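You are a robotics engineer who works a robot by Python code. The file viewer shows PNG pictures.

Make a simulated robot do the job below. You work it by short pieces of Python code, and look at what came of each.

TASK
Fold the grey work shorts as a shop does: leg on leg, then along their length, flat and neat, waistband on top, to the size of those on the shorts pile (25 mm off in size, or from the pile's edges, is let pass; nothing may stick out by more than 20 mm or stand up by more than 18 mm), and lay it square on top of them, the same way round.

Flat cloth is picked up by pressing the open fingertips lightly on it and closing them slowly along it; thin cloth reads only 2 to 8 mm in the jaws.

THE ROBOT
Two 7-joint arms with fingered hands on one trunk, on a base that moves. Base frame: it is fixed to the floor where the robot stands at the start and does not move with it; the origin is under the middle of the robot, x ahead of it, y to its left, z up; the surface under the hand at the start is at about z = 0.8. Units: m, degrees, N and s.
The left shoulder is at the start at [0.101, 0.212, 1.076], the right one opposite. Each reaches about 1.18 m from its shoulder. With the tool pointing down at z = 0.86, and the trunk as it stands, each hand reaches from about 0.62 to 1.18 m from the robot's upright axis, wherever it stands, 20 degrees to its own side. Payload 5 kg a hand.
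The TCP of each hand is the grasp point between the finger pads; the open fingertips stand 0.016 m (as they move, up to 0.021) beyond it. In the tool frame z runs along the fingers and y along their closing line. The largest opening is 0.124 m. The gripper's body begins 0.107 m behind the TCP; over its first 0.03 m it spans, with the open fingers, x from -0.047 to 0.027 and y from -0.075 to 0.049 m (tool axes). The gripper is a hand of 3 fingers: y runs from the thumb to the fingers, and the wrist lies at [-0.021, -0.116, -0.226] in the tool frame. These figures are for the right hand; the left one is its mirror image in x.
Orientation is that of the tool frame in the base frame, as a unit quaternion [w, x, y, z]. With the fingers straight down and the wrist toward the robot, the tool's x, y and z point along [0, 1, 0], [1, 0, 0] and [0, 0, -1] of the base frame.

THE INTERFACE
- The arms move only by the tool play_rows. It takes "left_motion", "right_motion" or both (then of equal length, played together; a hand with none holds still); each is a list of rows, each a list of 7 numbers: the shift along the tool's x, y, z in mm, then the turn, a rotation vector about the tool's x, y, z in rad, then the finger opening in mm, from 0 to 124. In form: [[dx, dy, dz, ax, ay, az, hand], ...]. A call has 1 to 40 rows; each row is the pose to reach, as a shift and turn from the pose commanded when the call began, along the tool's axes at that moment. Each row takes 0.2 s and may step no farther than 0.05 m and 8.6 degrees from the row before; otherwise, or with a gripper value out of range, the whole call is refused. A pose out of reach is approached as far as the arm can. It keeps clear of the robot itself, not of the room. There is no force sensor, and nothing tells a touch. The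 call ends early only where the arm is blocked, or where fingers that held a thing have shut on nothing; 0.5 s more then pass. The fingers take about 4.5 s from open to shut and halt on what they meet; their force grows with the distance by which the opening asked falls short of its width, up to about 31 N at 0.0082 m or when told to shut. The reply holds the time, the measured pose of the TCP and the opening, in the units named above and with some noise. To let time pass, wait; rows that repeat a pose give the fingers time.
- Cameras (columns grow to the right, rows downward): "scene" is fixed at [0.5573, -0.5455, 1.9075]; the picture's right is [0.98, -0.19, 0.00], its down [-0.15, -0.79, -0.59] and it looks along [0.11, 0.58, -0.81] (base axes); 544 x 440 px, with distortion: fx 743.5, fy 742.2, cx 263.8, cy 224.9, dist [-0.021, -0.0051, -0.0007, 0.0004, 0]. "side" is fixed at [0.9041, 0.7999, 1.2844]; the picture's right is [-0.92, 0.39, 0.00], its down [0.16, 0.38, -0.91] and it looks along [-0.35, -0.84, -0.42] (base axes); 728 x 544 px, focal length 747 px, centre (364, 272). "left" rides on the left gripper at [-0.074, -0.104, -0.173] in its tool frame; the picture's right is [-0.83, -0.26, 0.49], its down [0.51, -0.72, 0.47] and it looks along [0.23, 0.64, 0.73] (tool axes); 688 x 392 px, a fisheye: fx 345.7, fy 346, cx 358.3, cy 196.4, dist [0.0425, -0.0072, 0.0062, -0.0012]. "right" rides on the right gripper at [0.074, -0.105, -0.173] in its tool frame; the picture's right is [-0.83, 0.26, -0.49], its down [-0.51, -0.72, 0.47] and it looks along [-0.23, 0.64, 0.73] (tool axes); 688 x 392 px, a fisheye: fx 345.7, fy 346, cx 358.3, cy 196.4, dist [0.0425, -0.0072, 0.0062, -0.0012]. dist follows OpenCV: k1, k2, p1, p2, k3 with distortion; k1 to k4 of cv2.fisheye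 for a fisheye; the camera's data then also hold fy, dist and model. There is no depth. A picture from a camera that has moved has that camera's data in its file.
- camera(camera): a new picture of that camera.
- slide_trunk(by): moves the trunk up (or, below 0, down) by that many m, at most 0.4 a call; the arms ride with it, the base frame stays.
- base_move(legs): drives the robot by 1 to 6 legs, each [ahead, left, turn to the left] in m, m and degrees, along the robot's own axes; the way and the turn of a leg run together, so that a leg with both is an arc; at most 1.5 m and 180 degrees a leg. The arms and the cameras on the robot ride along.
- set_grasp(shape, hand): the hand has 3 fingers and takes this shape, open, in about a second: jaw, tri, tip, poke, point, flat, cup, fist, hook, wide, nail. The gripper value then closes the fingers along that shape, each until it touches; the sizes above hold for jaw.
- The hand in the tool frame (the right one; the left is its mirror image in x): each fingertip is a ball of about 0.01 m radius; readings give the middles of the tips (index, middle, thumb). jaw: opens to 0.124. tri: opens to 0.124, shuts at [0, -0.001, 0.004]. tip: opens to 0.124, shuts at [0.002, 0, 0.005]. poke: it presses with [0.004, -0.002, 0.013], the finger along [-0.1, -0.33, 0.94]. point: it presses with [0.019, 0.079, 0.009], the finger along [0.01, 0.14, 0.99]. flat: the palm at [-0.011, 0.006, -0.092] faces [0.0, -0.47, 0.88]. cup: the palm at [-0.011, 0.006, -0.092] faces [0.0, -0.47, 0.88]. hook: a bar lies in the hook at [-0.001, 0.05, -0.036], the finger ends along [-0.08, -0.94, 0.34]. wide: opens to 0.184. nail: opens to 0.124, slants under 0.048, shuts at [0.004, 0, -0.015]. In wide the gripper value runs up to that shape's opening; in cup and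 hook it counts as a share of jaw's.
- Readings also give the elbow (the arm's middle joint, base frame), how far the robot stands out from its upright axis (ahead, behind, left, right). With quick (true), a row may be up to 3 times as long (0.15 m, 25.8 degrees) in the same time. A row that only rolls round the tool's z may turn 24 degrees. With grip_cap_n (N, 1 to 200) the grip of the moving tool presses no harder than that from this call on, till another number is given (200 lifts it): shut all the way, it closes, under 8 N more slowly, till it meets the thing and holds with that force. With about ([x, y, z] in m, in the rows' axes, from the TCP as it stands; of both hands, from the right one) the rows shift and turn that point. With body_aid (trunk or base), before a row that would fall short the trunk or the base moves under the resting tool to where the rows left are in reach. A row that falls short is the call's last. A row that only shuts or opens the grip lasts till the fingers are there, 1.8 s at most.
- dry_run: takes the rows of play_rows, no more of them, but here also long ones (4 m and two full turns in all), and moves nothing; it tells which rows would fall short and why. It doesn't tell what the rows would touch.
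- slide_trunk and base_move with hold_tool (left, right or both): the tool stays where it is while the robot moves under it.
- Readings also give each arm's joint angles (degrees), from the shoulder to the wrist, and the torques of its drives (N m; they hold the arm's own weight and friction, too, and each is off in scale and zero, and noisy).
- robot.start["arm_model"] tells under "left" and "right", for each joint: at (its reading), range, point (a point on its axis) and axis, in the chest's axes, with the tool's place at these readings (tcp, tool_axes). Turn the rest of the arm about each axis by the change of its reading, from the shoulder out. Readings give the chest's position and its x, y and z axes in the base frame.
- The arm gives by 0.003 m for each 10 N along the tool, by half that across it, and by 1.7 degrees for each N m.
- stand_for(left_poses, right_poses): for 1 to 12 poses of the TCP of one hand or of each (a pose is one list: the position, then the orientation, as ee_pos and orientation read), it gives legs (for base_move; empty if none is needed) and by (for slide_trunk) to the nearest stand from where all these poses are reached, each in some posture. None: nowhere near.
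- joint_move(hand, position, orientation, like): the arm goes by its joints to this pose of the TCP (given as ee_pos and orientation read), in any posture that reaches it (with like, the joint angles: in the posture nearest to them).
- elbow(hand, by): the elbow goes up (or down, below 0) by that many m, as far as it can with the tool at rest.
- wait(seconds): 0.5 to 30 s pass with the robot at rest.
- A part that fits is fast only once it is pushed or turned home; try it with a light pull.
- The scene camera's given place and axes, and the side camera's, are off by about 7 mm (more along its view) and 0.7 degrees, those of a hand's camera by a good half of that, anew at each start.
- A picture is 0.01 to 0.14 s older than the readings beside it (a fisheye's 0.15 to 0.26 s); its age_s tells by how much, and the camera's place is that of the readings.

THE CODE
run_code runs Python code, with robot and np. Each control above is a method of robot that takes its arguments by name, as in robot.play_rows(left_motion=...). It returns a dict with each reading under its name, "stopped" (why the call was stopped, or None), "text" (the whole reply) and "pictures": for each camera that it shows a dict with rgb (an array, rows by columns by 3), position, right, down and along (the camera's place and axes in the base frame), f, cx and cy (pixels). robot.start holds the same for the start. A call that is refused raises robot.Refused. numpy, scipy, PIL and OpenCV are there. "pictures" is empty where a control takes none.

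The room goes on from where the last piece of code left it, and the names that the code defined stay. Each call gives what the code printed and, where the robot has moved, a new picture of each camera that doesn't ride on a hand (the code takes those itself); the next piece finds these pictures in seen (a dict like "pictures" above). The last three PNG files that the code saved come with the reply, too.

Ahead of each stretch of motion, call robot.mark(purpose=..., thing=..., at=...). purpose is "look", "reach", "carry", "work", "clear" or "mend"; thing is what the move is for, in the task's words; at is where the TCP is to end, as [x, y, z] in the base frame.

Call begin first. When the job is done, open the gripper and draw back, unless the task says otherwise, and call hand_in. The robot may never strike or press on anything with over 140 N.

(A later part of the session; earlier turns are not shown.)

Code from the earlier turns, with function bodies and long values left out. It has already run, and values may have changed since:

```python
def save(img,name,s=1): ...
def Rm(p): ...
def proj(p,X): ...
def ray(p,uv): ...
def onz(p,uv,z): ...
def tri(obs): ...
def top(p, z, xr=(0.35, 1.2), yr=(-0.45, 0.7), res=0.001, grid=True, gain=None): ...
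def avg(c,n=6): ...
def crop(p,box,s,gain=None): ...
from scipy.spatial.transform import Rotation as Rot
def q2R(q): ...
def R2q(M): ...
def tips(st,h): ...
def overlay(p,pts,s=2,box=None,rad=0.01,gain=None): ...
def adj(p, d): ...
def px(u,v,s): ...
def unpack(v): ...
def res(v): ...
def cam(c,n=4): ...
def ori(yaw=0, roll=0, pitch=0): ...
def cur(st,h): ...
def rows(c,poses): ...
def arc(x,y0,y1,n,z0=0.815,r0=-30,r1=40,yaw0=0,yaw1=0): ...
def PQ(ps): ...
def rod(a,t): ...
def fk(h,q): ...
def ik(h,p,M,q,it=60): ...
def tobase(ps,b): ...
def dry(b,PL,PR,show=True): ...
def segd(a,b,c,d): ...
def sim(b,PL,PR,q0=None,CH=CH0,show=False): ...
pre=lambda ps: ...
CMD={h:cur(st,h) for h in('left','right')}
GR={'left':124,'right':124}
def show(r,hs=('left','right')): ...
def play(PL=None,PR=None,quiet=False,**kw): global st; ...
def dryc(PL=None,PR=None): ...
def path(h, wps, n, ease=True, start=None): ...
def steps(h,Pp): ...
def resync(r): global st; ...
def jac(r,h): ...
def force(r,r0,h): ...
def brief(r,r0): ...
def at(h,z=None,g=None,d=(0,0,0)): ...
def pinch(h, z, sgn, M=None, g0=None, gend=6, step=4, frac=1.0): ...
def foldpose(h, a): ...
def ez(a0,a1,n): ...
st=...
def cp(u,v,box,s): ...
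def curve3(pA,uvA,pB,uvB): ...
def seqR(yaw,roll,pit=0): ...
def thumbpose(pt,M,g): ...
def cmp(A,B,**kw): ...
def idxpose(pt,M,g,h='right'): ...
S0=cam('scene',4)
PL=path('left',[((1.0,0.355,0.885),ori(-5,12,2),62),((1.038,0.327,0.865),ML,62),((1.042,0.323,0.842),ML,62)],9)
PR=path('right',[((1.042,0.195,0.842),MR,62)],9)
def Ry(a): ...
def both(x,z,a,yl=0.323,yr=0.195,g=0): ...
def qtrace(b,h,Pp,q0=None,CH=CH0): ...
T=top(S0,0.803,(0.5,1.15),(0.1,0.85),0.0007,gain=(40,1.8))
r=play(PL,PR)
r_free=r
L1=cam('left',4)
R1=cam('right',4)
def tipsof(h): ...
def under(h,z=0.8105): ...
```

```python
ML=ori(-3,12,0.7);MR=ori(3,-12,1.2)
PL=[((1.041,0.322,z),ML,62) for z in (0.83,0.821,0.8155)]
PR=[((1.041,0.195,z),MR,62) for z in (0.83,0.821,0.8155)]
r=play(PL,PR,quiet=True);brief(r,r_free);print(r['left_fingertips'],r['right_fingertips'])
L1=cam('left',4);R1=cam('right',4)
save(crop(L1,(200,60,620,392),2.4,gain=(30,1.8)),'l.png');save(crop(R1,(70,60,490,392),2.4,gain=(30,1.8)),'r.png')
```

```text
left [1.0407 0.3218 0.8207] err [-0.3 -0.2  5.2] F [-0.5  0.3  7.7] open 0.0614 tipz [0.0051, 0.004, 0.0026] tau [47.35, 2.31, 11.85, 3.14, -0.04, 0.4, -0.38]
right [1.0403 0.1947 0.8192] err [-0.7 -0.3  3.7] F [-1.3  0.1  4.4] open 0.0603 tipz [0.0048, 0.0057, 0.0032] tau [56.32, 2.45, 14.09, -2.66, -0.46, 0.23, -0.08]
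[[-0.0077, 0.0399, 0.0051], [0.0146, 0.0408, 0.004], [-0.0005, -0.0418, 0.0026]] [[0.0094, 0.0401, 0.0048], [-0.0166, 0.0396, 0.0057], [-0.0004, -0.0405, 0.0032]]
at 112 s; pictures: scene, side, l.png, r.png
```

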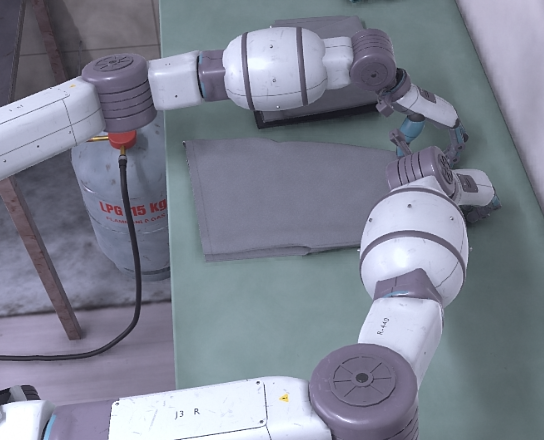

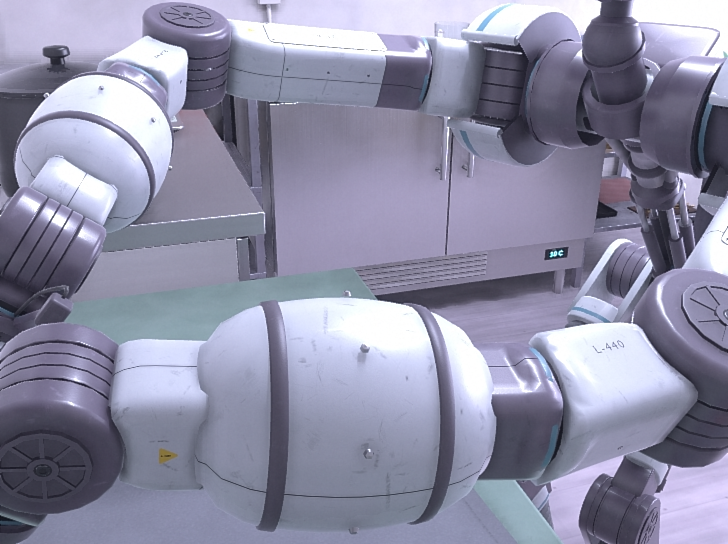

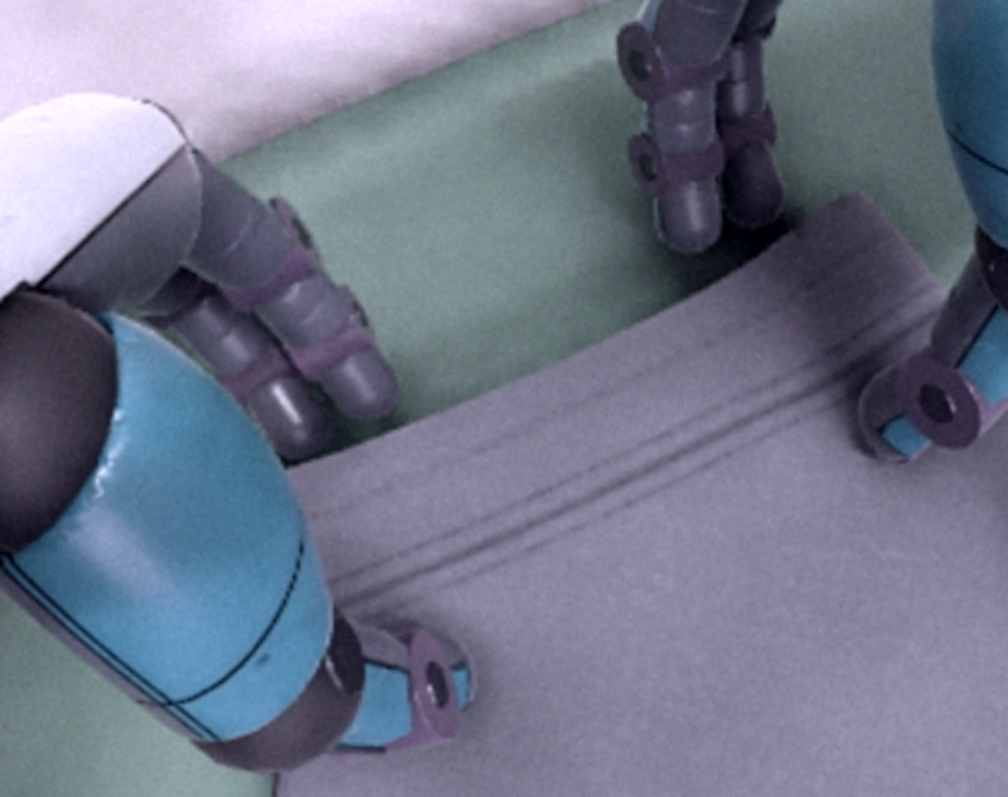

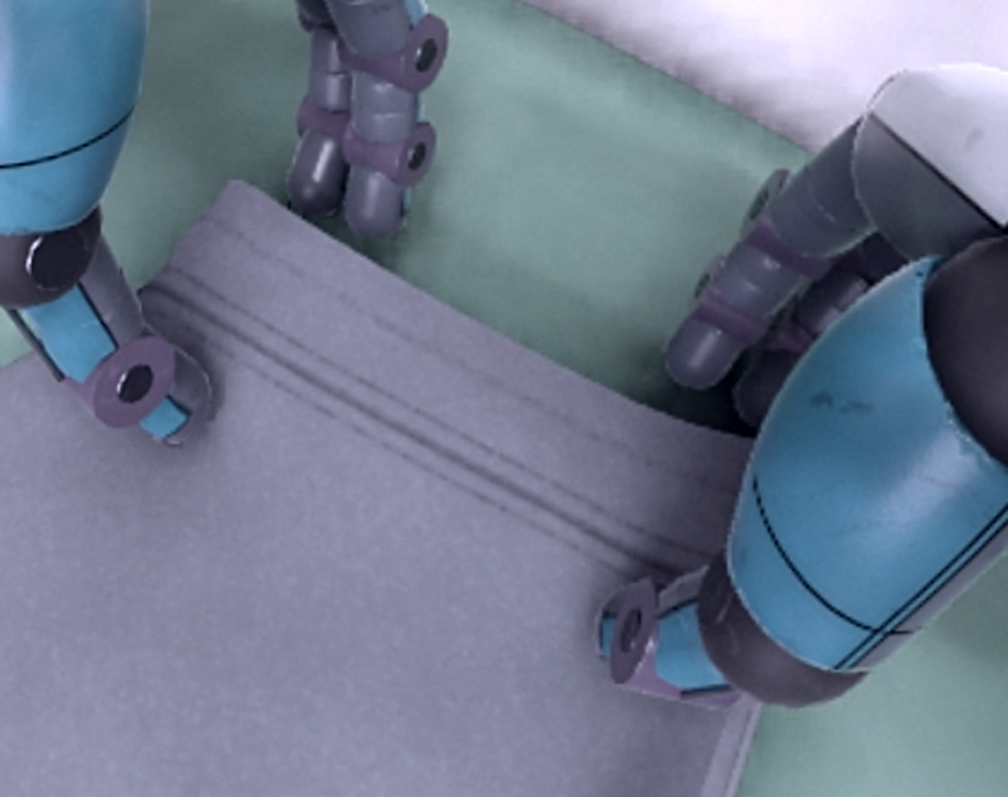

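```python
def thumbpt(h): 
    p,M=CMD[h];return p+M@[0,-(GR[h]/2000+0.0105),0.003]
TL=thumbpt('left')+[0,0,0.001];TR=thumbpt('right')
print(TL,TR)
ML=ori(-3,12,-2.5);MR=ori(3,-12,-0.5)
robot.mark(purpose='reach',thing='waistband of the grey work shorts',at=[1.015,0.323,0.816])
PL=[thumbpose(TL,ML,g) for g in (62,58,54)];PR=[thumbpose(TR,MR,g) for g in (62,58,54)]
r=play(PL,PR,quiet=True);brief(r,r_free);print(r['left_fingertips'],r['right_fingertips'])
def wt(h,r=None):
    r=r or st;p,M=cur(r,h);return p+np.array(r[h+'_fingertips'])@M.T
print(wt('left'),wt('right'))
L1=cam('left',4);R1=cam('right',4)
save(crop(L1,(200,60,620,392),2.4,gain=(30,1.8)),'l.png');save(crop(R1,(70,60,490,392),2.4,gain=(30,1.8)),'r.png')
```

```text
[0.99955841 0.32344176 0.81306985] [0.99958661 0.19363502 0.81171608]
left [1.038  0.3206 0.8209] err [ 0.9 -1.2  6.5] F [5.3 0.4 7.9] open 0.049 tipz [0.0039, 0.0031, 0.0026] tau [46.05, 2.78, 11.15, 2.86, 0.27, -0.87, -0.31]
right [1.0362 0.1952 0.8189] err [-0.9  0.2  4.6] F [-0.7  0.3  5.7] open 0.0492 tipz [0.005, 0.0041, 0.0025] tau [55.39, 2.83, 12.87, -1.91, -0.38, 0.19, -0.5]
[[-0.0083, 0.0297, 0.0039], [0.0146, 0.0362, 0.0031], [-0.0005, -0.0281, 0.0026]] [[0.0089, 0.0344, 0.005], [-0.0147, 0.0352, 0.0041], [0.0007, -0.0328, 0.0025]]
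[[1.06697282 0.30975471 0.81787584]
 [1.07482098 0.33187019 0.8138001 ]
 [1.00983282 0.32143137 0.81930656]] [[1.06998354 0.20684661 0.81564438]
 [1.07206333 0.18364529 0.81167157]
 [1.00337206 0.19456035 0.81677941]]
at 114 s; pictures: scene, side, l.png, r.png
```

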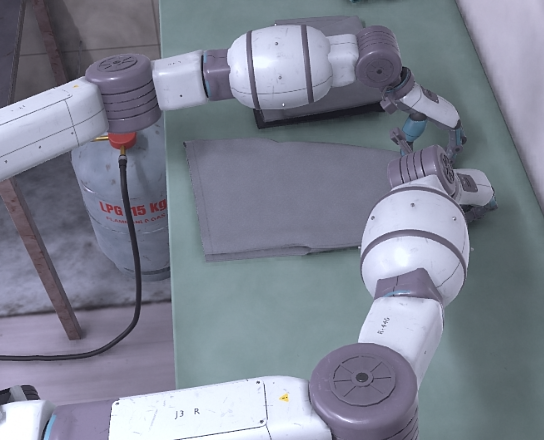

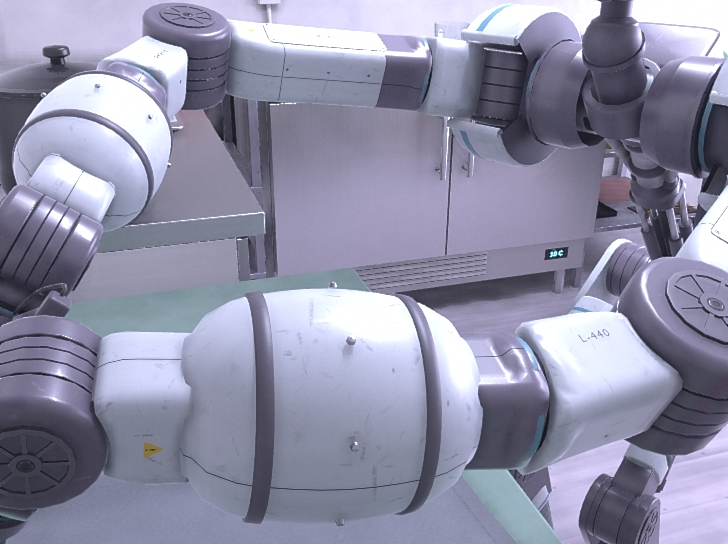

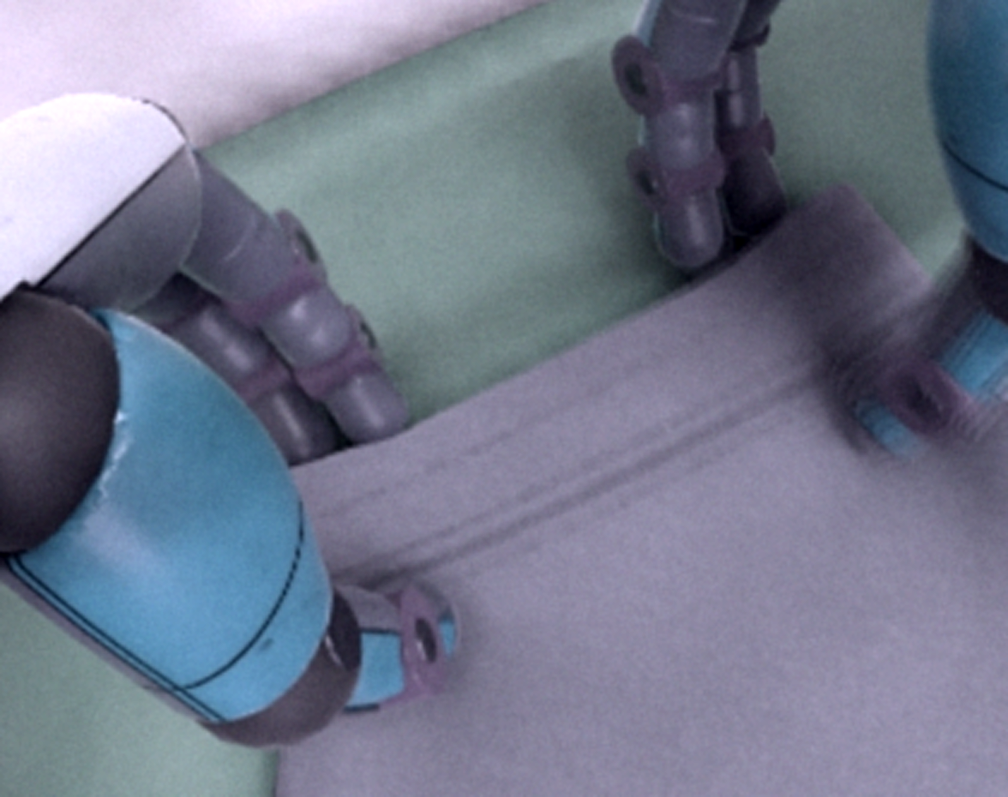

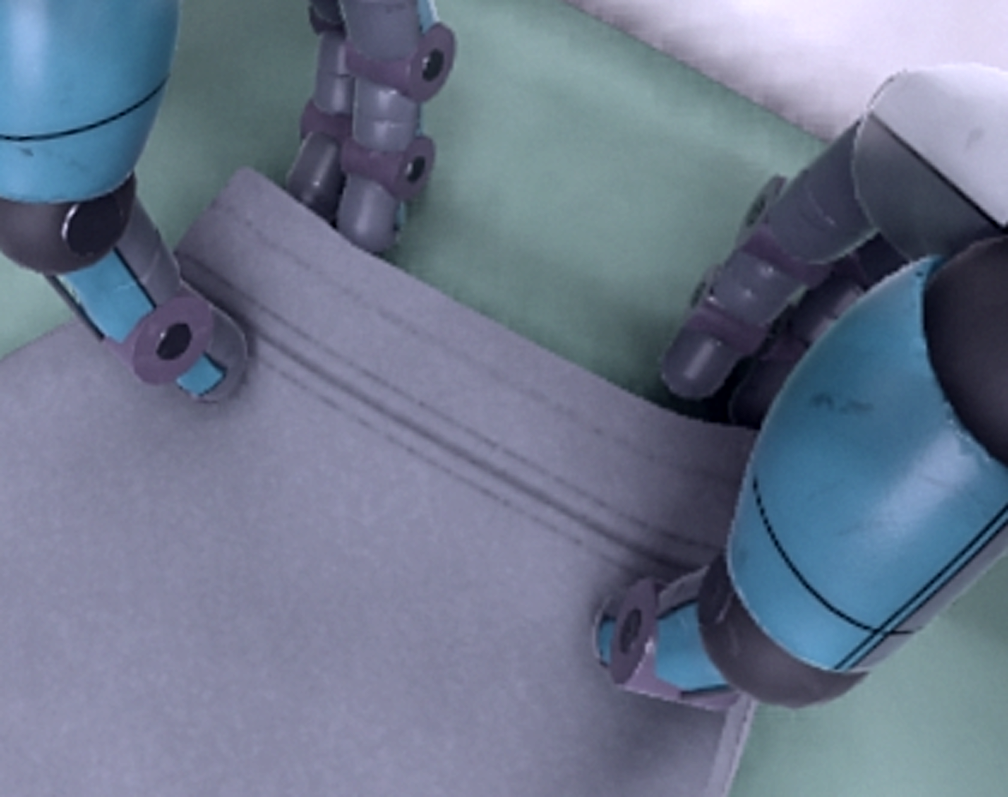

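```python
c=robot.camera(camera='left');print(c['text'][:1200])
L1=cam('left',4);R1=cam('right',4)
save(crop(L1,(200,60,620,392),2.4,gain=(30,1.8)),'l.png');save(crop(R1,(70,60,490,392),2.4,gain=(30,1.8)),'r.png')
```

```text
taken
at 114 s; pictures: l.png, r.png
```

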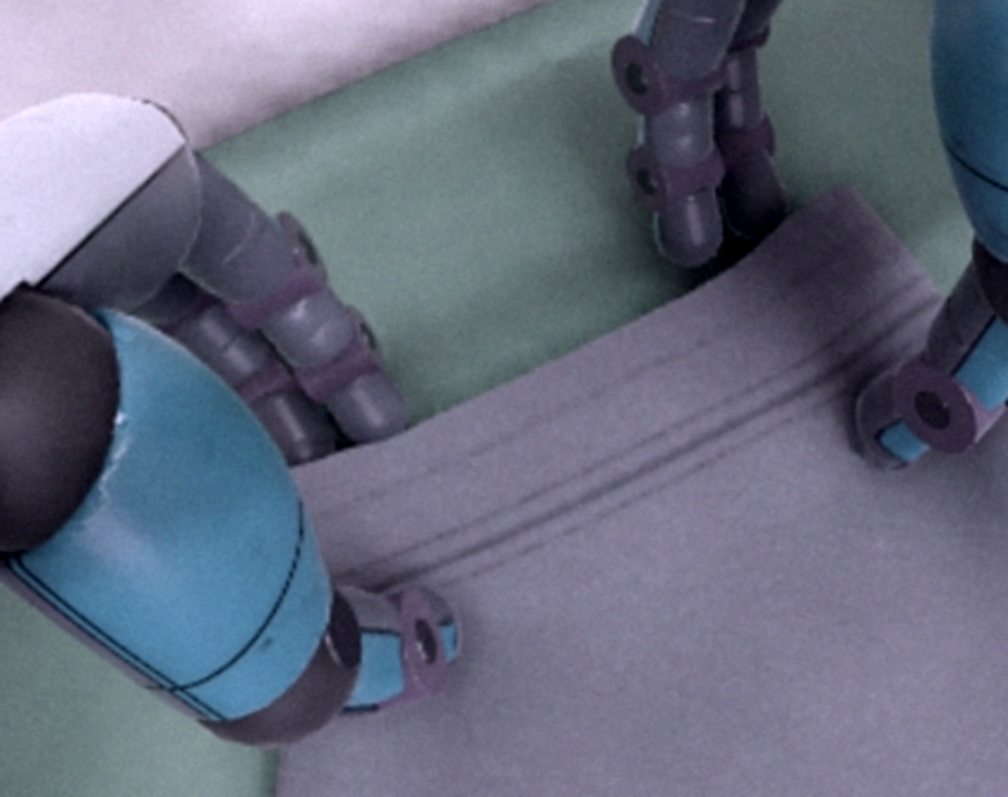

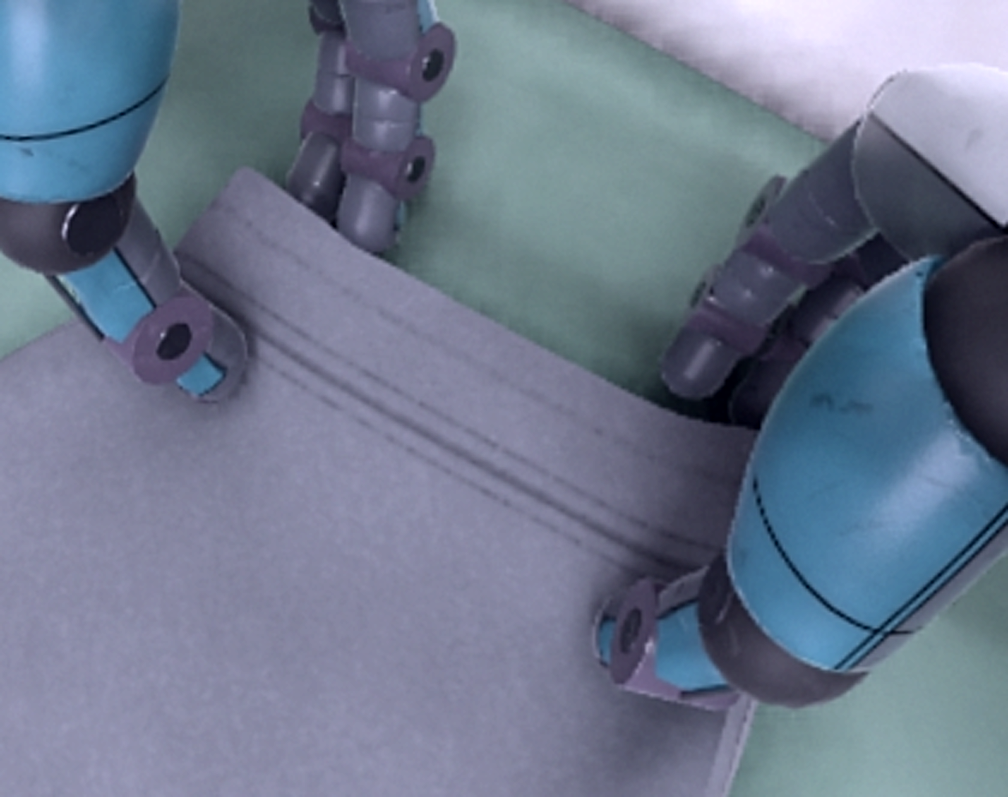

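```python
ML=ori(-3,12,-0.8);MR=ori(3,-12,0.7)
TL2=np.array([1.002,0.3234,0.8138]);TR2=np.array([1.0,0.1936,0.8118])
gs=(50,46,42,38,34,30)
PL=[thumbpose(TL2,ML,g) for g in gs];PR=[thumbpose(TR2,MR,g) for g in gs]
r=play(PL,PR,quiet=True);brief(r,r_free);print(r['left_fingertips'],r['right_fingertips'])
print(wt('left'),wt('right'))
_=cam('left',1)
R1=cam('right',4);L1=cam('left',4)
save(crop(L1,(200,60,620,392),2.4,gain=(30,1.8)),'l.png');save(crop(R1,(70,60,490,392),2.4,gain=(30,1.8)),'r.png')
```

```text
left [1.0276 0.3212 0.8206] err [ 0.1 -1.4  4.2] F [ 3.6 -0.8  4.9] open 0.0315 tipz [0.0036, 0.0039, 0.0007] tau [48.71, 3.57, 13.35, 2.96, 0.13, -0.21, -0.33]
right [1.024  0.1941 0.8178] err [-1.5 -0.1  2.8] F [-0.4  0.9  3.4] open 0.0276 tipz [0.0038, 0.0048, 0.002] tau [56.76, 2.24, 14.56, -2.49, -0.54, 0.42, -0.27]
[[-0.008, 0.0204, 0.0036], [0.015, 0.0264, 0.0039], [-0.0014, -0.0173, 0.0007]] [[0.0088, 0.0184, 0.0038], [-0.0155, 0.0208, 0.0048], [0.0009, -0.0207, 0.002]]
[[1.04746392 0.31147952 0.8185858 ]
 [1.05471633 0.33356044 0.81359329]
 [1.01023974 0.32068299 0.82029355]] [[1.04188978 0.20446794 0.81609657]
 [1.04558849 0.1810879  0.81001847]
 [1.00327585 0.19430093 0.81585853]]
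at 116 s; pictures: scene, side, l.png, r.png
```

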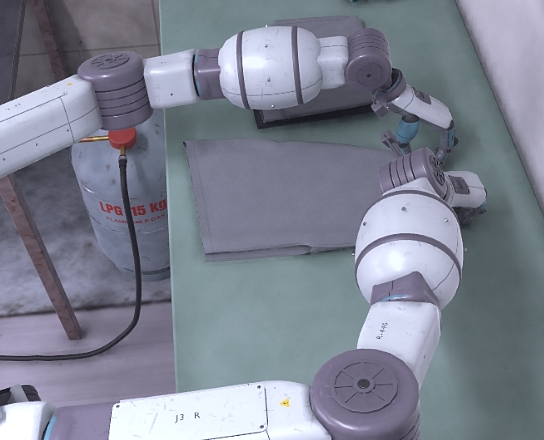

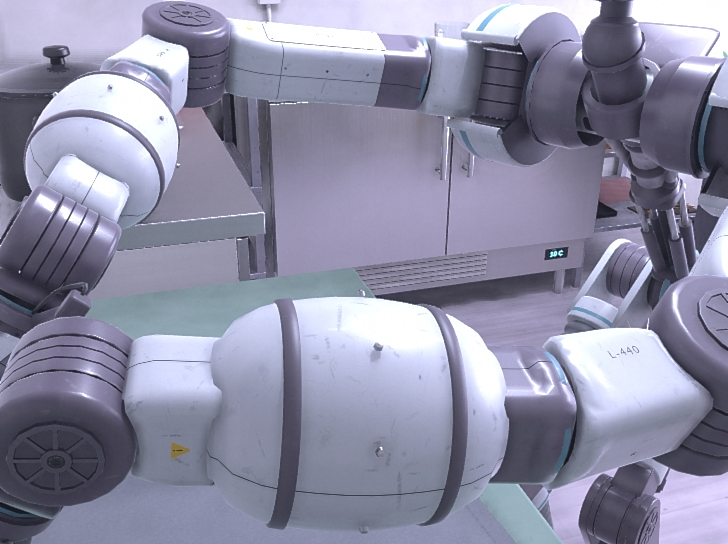

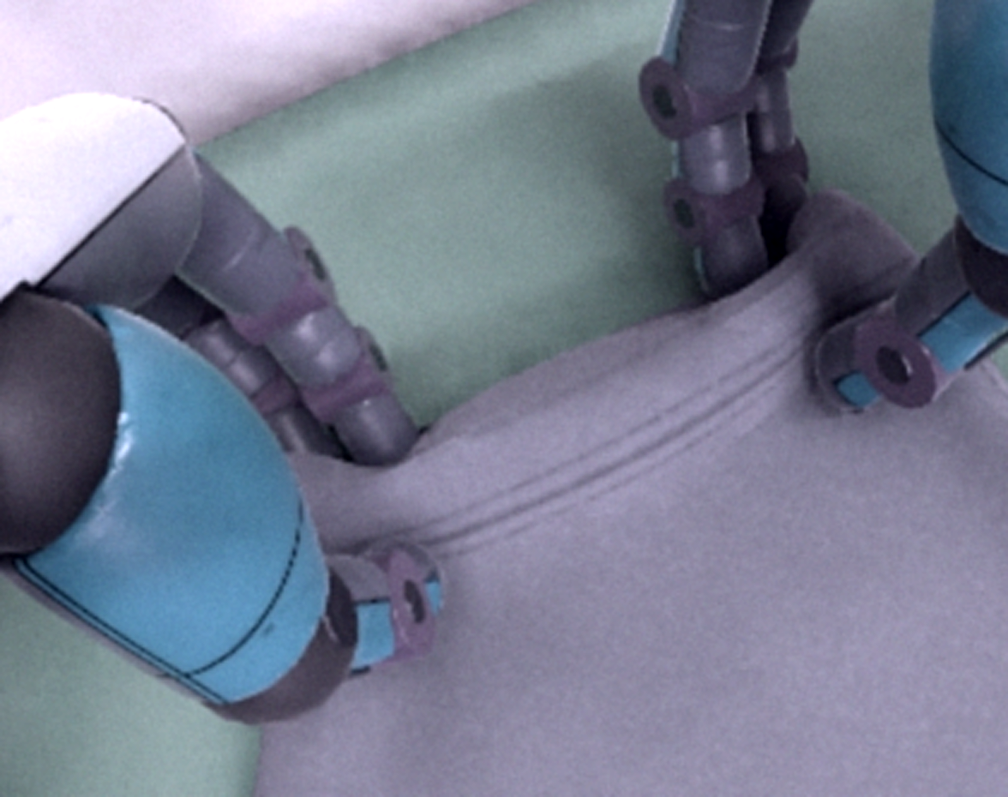

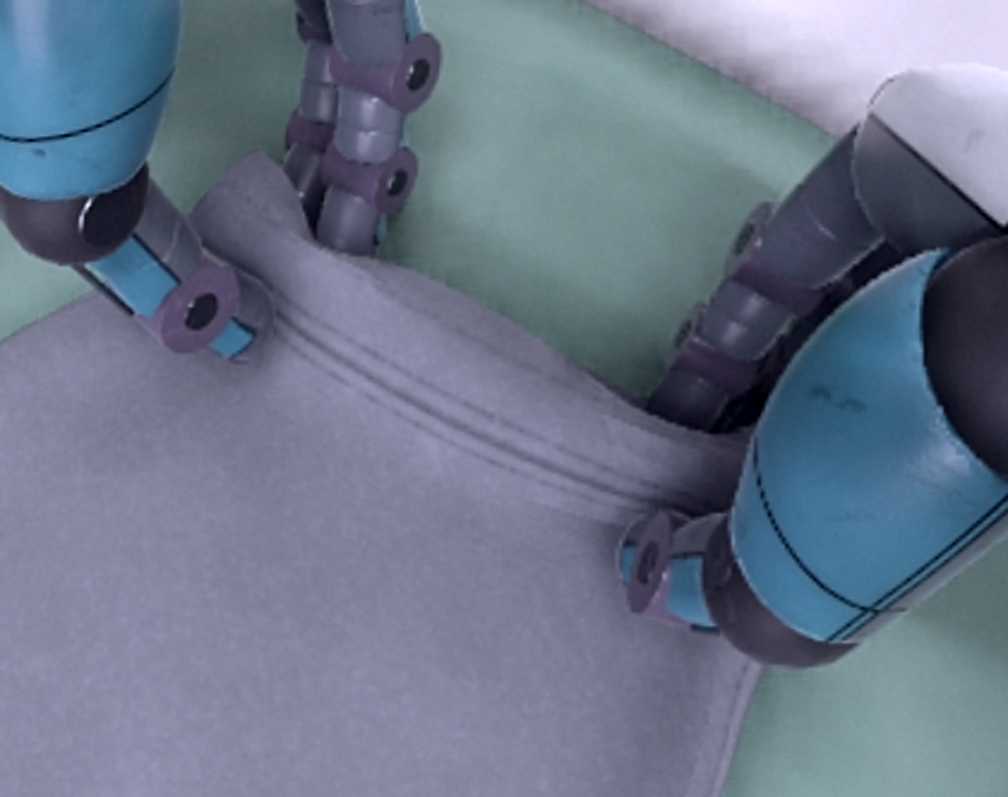

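```python
R1=cam('right',10);L1=cam('left',10)
save(crop(L1,(300,130,590,290),4.2,gain=(35,2.6)),'l.png');save(crop(R1,(130,110,420,280),4.2,gain=(35,2.4)),'r.png')
save(top(L1,0.803,(0.96,1.12),(0.13,0.39),0.00025,gain=(35,2.4)),'t.png')
```

```text
at 116 s; pictures: l.png, r.png, t.png
```

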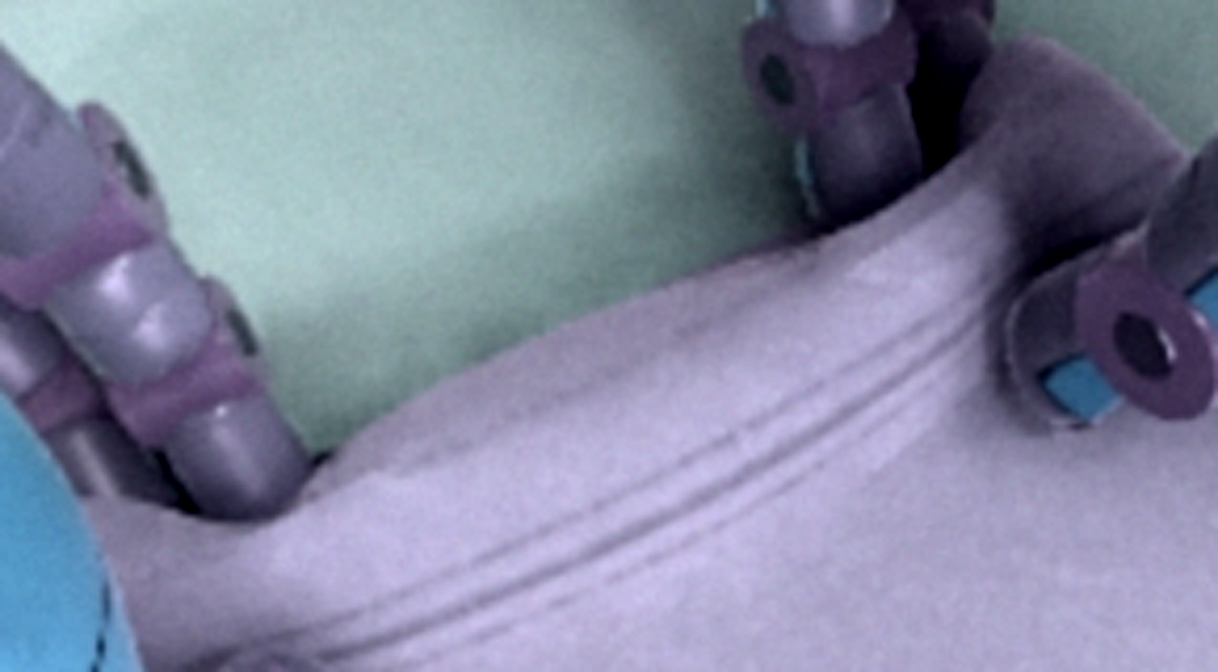

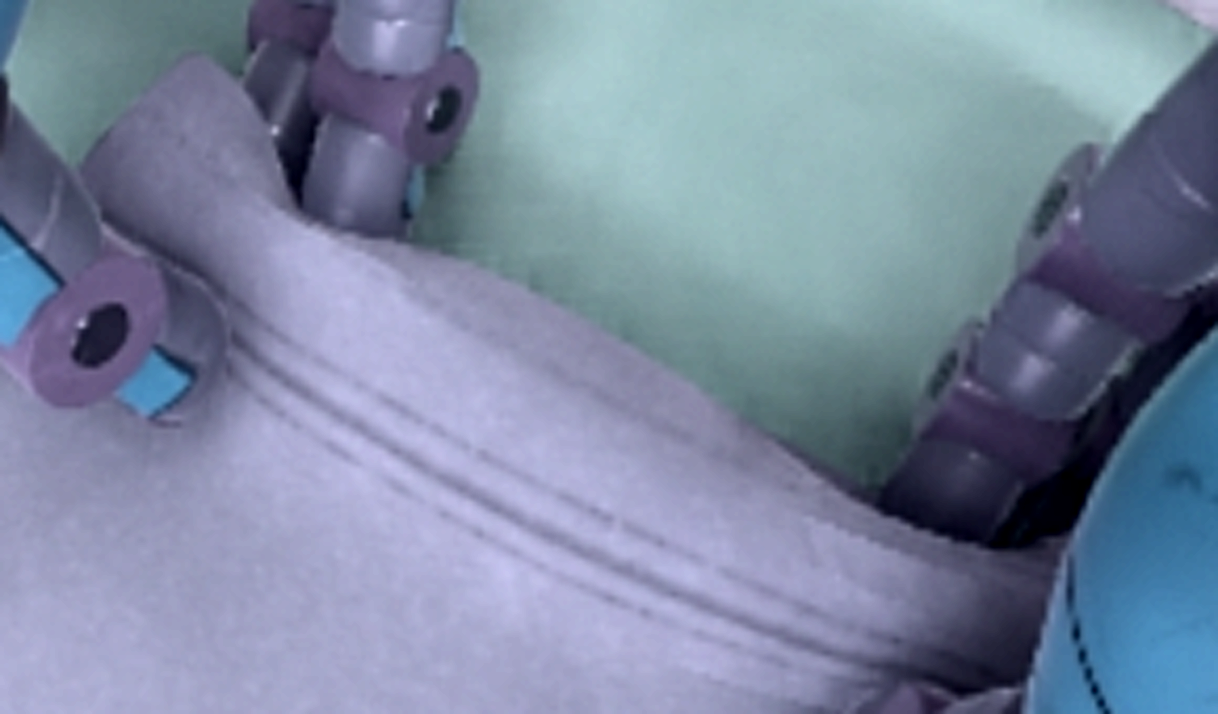

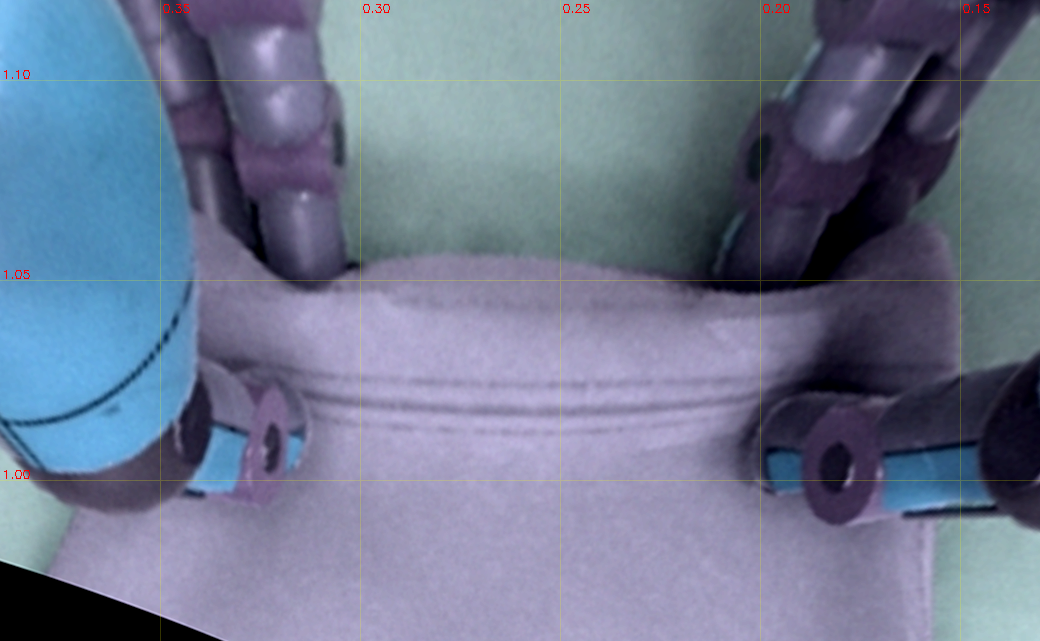

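```python
gs=(26,22,18,14,10,6)
PL=[thumbpose(TL2+[0.002,0,0],ML,g) for g in gs];PR=[thumbpose(TR2,MR,g) for g in gs]
PL+=[(PL[-1][0]+[0,0,d],ML,0) for d in (0,0,0.001,0.002,0.003)];PR+=[(PR[-1][0]+[0,0,d],MR,0) for d in (0,0,0.001,0.002,0.003)]
r=play(PL,PR,quiet=True,grip_cap_n=14);brief(r,r_free);print(r['left_fingertips'],r['right_fingertips'])
print(wt('left'),wt('right'))
_=cam('left',1)
R1=cam('right',4);L1=cam('left',4)
save(crop(L1,(200,60,620,392),2.4,gain=(30,1.8)),'l.png');save(crop(R1,(70,60,490,392),2.4,gain=(30,1.8)),'r.png')
```

```text
left [1.0172 0.3222 0.8215] err [-0.4 -1.1  2. ] F [ 2.6 -2.3  2.4] open 0.0099 tipz [0.0038, 0.0039, 0.0014] tau [50.8, 4.91, 15.17, 2.86, -0.13, 0.27, -0.41]
right [1.0127 0.1941 0.8206] err [-0.8  0.5  2.7] F [0.  2.2 3.5] open 0.0092 tipz [0.0036, 0.0029, 0.002] tau [55.93, 3.92, 14.4, -2.23, -0.58, 0.65, -0.27]
[[-0.0092, 0.0131, 0.0038], [0.015, 0.0137, 0.0039], [-0.0016, -0.0071, 0.0014]] [[0.009, 0.0116, 0.0036], [-0.0153, 0.01, 0.0029], [0.0029, -0.0112, 0.002]]
[[1.02971851 0.31170805 0.81952618]
 [1.03156603 0.33530359 0.81444216]
 [1.00999719 0.32074146 0.82053967]] [[1.02379302 0.20426038 0.81910619]
 [1.023505   0.18031589 0.81462085]
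 [1.00135706 0.19676134 0.81914917]]
at 119 s; pictures: scene, side, l.png, r.png
```

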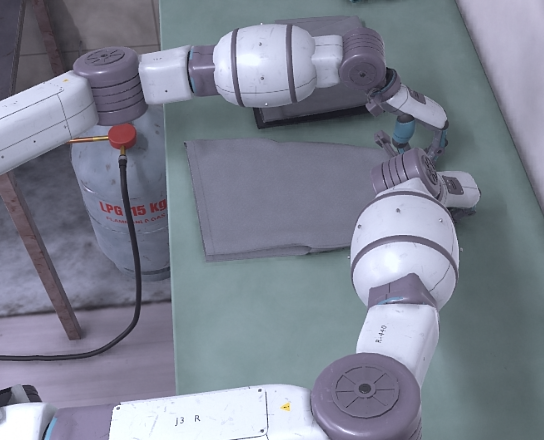

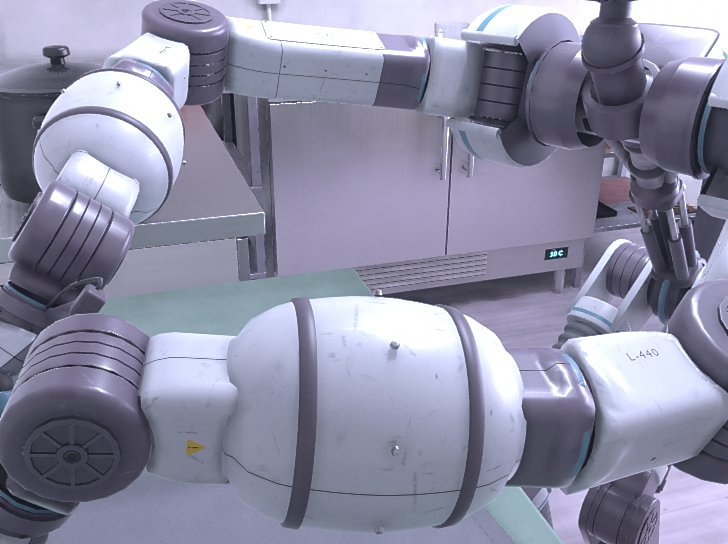

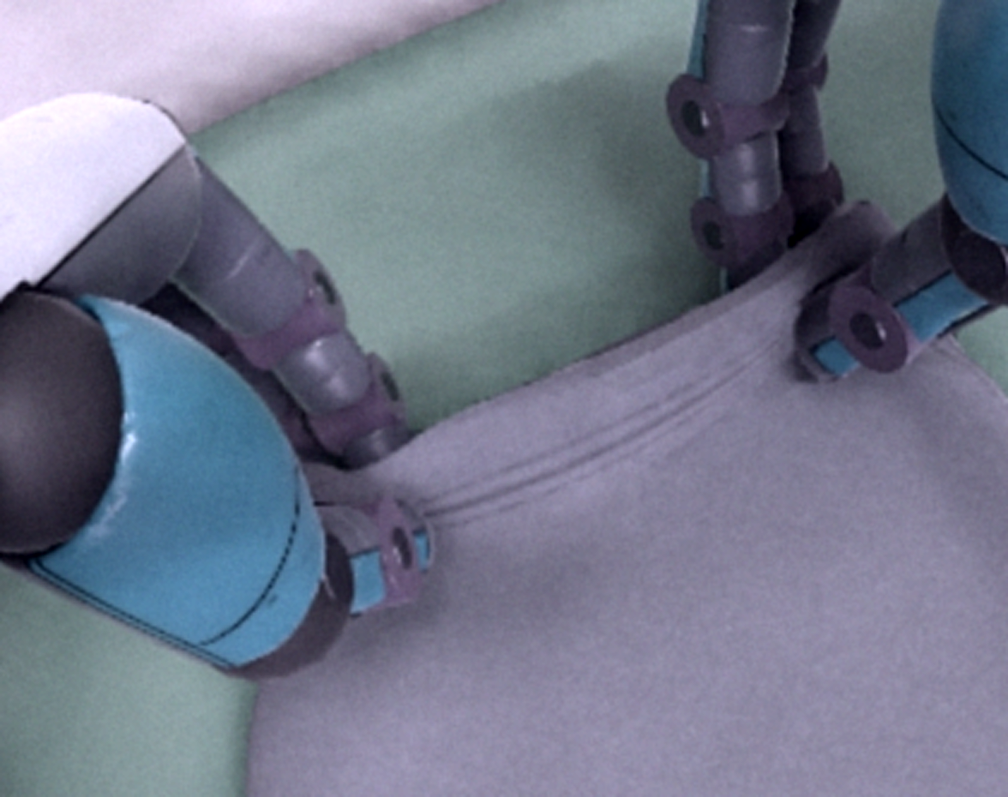

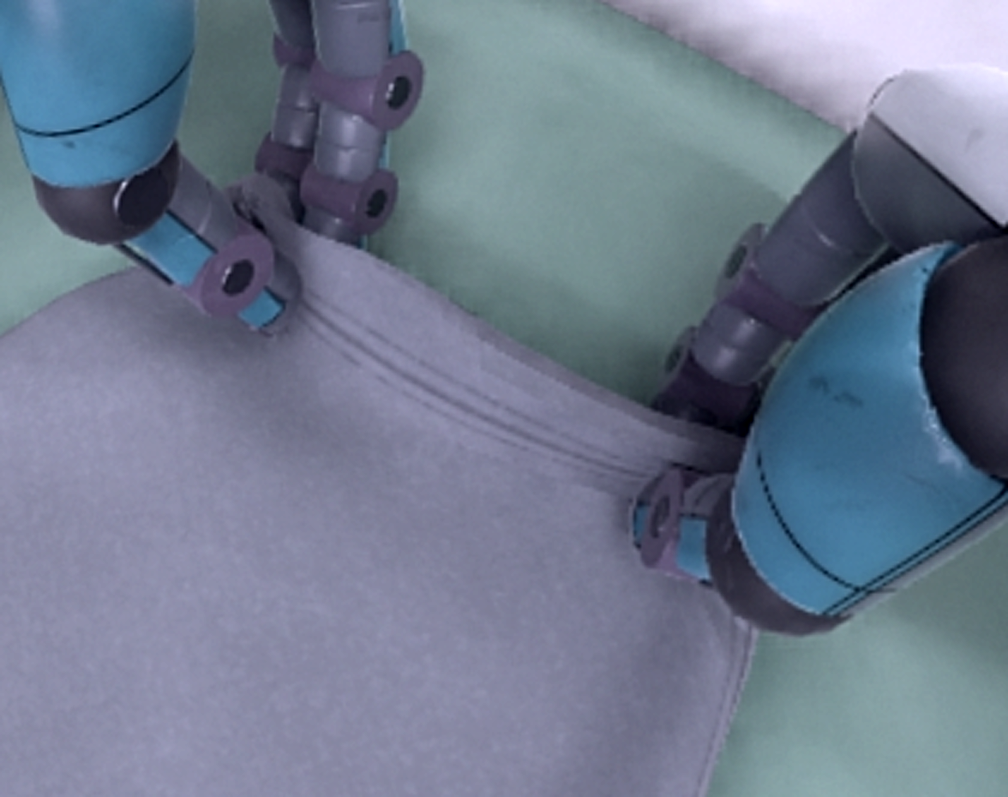

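```python
robot.mark(purpose='work',thing='grey work shorts: fold along their length',at=[0.66,0.315,0.835])
ML0,MR0=ML.copy(),MR.copy()
pL0,pR0=CMD['left'][0].copy(),CMD['right'][0].copy();print(pL0,pR0)
def pair(x,z,a,dy=0,g=0,dx=0.0,yaw=0):
    # both hands as one rigid pair: x,z of the pair, pitch a, side shift dy, turn yaw about the middle
    Z=Rot.from_euler('z',yaw,degrees=True).as_matrix();c=np.array([x,0.5*(pL0[1]+pR0[1])+dy,z]);hh=np.array([0.002+dx,0.5*(pL0[1]-pR0[1]),0])
    return (c+Z@hh,Z@Ry(a)@ML0,g),(c-Z@hh,Z@Ry(a)@MR0,g)
def ppath(ws,n,**kw): return path('left',[w[0] for w in ws],n,**kw),path('right',[w[1] for w in ws],n,**kw)
PL,PR=ppath([pair(1.008,0.86,2,-0.003),pair(1.0,0.91,5,-0.008)],7)
r=play(PL,PR)
_=cam('left',1)
R1=cam('right',4);L1=cam('left',4)
save(crop(L1,(0,0,688,392),1.7,gain=(30,1.6)),'l.png');save(crop(R1,(0,0,688,392),1.7,gain=(30,1.6)),'r.png')
S1=cam('scene',4);save(crop(S1,(160,60,544,300),3),'s.png')
```

```text
[1.0175526  0.32327503 0.81954979] [1.01347833 0.19364749 0.81789555]
t 120.7 stopped None base [0.0759, -0.0513, 22.1] chest [0.1553, -0.0163, 1.0879]
left [1.0019 0.3148 0.9103] err mm [-0.1 -0.5  0.3] deg [-0.   0.1 -0.1] open 0.0074 elbow [0.4547, 0.493, 1.0209]
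   tips [[-0.0097, 0.0115, 0.0044], [0.0149, 0.0131, 0.0048], [-0.0011, -0.0093, 0.0019]] q [118.0, 22.1, -67.5, 66.1, 73.4, -61.4, 19.1] tau [52.85, 3.4, 18.59, 3.17, 0.08, 1.52, -0.26]
right [0.9975 0.1858 0.9101] err mm [-0.5  0.2  0.1] deg [0.1 0.2 0. ] open 0.003 elbow [0.7071, -0.2959, 1.184]
   tips [[0.0086, 0.0083, 0.0047], [-0.0152, 0.0091, 0.0039], [0.0012, -0.0121, 0.0028]] q [143.9, 36.0, -110.5, 91.2, -118.2, 60.1, -90.8] tau [59.5, 2.62, 17.17, -3.41, -0.93, 0.29, -0.07]
at 121 s; pictures: scene, side, l.png, r.png, s.png
```

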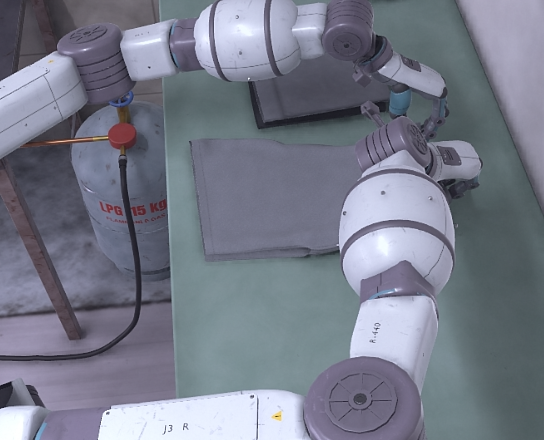

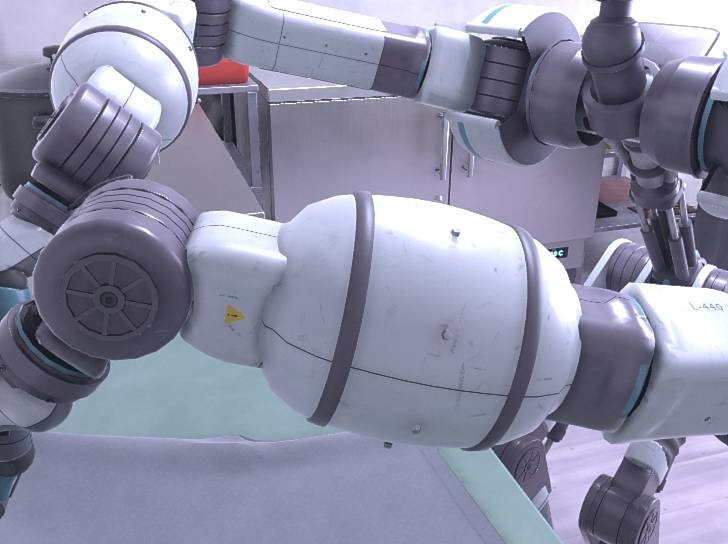

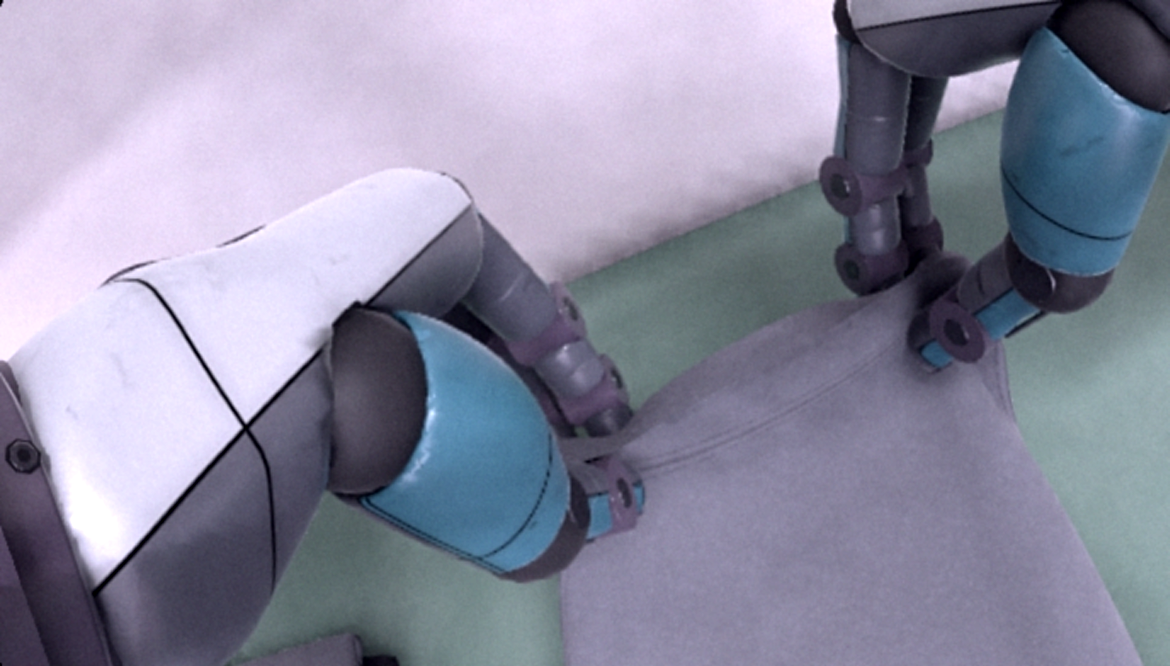

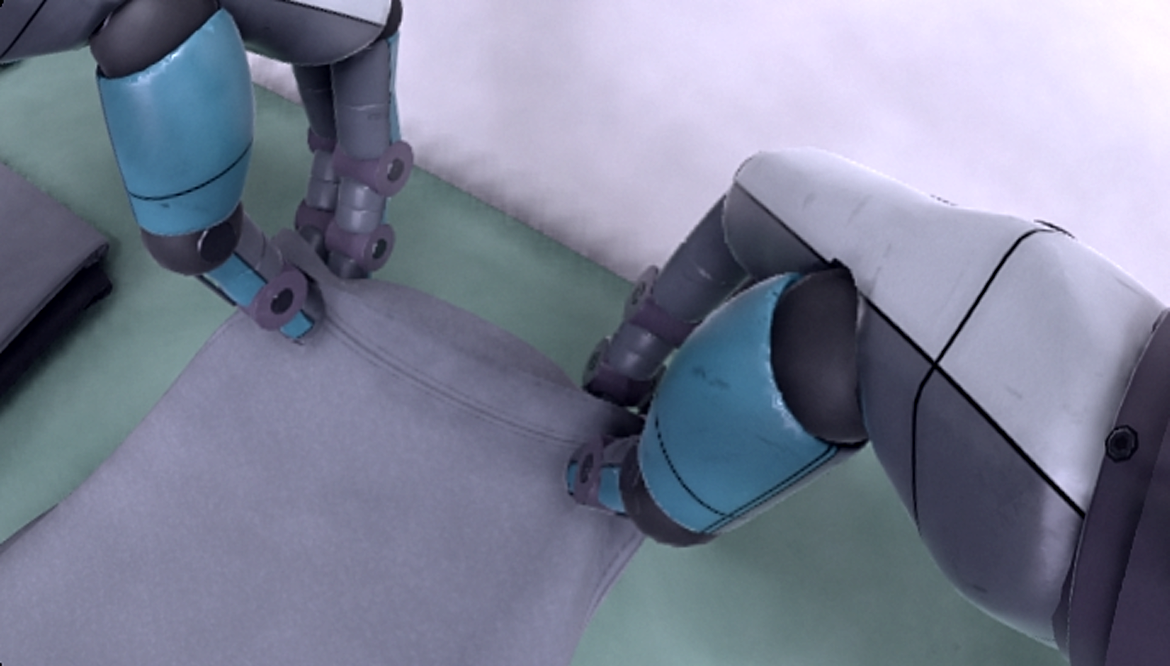

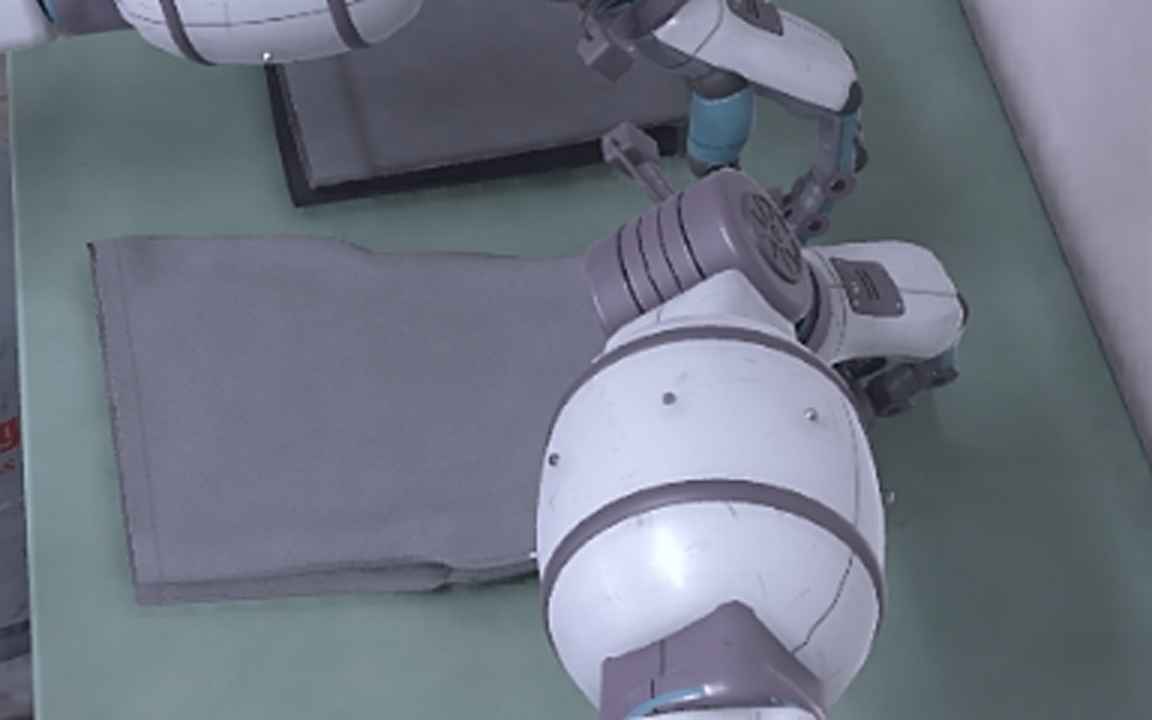

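```python
S1=cam('scene',8)
A=top(S0,0.803,(0.55,0.9),(0.14,0.52),0.0006,gain=(50,2.2));Bq=top(S1,0.803,(0.55,0.9),(0.14,0.52),0.0006,gain=(50,2.2))
save(np.hstack([A,Bq]),'t.png')
R1=cam('right',8);L1=cam('left',8)
save(crop(L1,(300,120,620,330),3.6,gain=(35,2.6)),'l.png');save(crop(R1,(100,110,420,330),3.6,gain=(35,2.4)),'r.png')
```

```text
at 121 s; pictures: t.png, l.png, r.png
```

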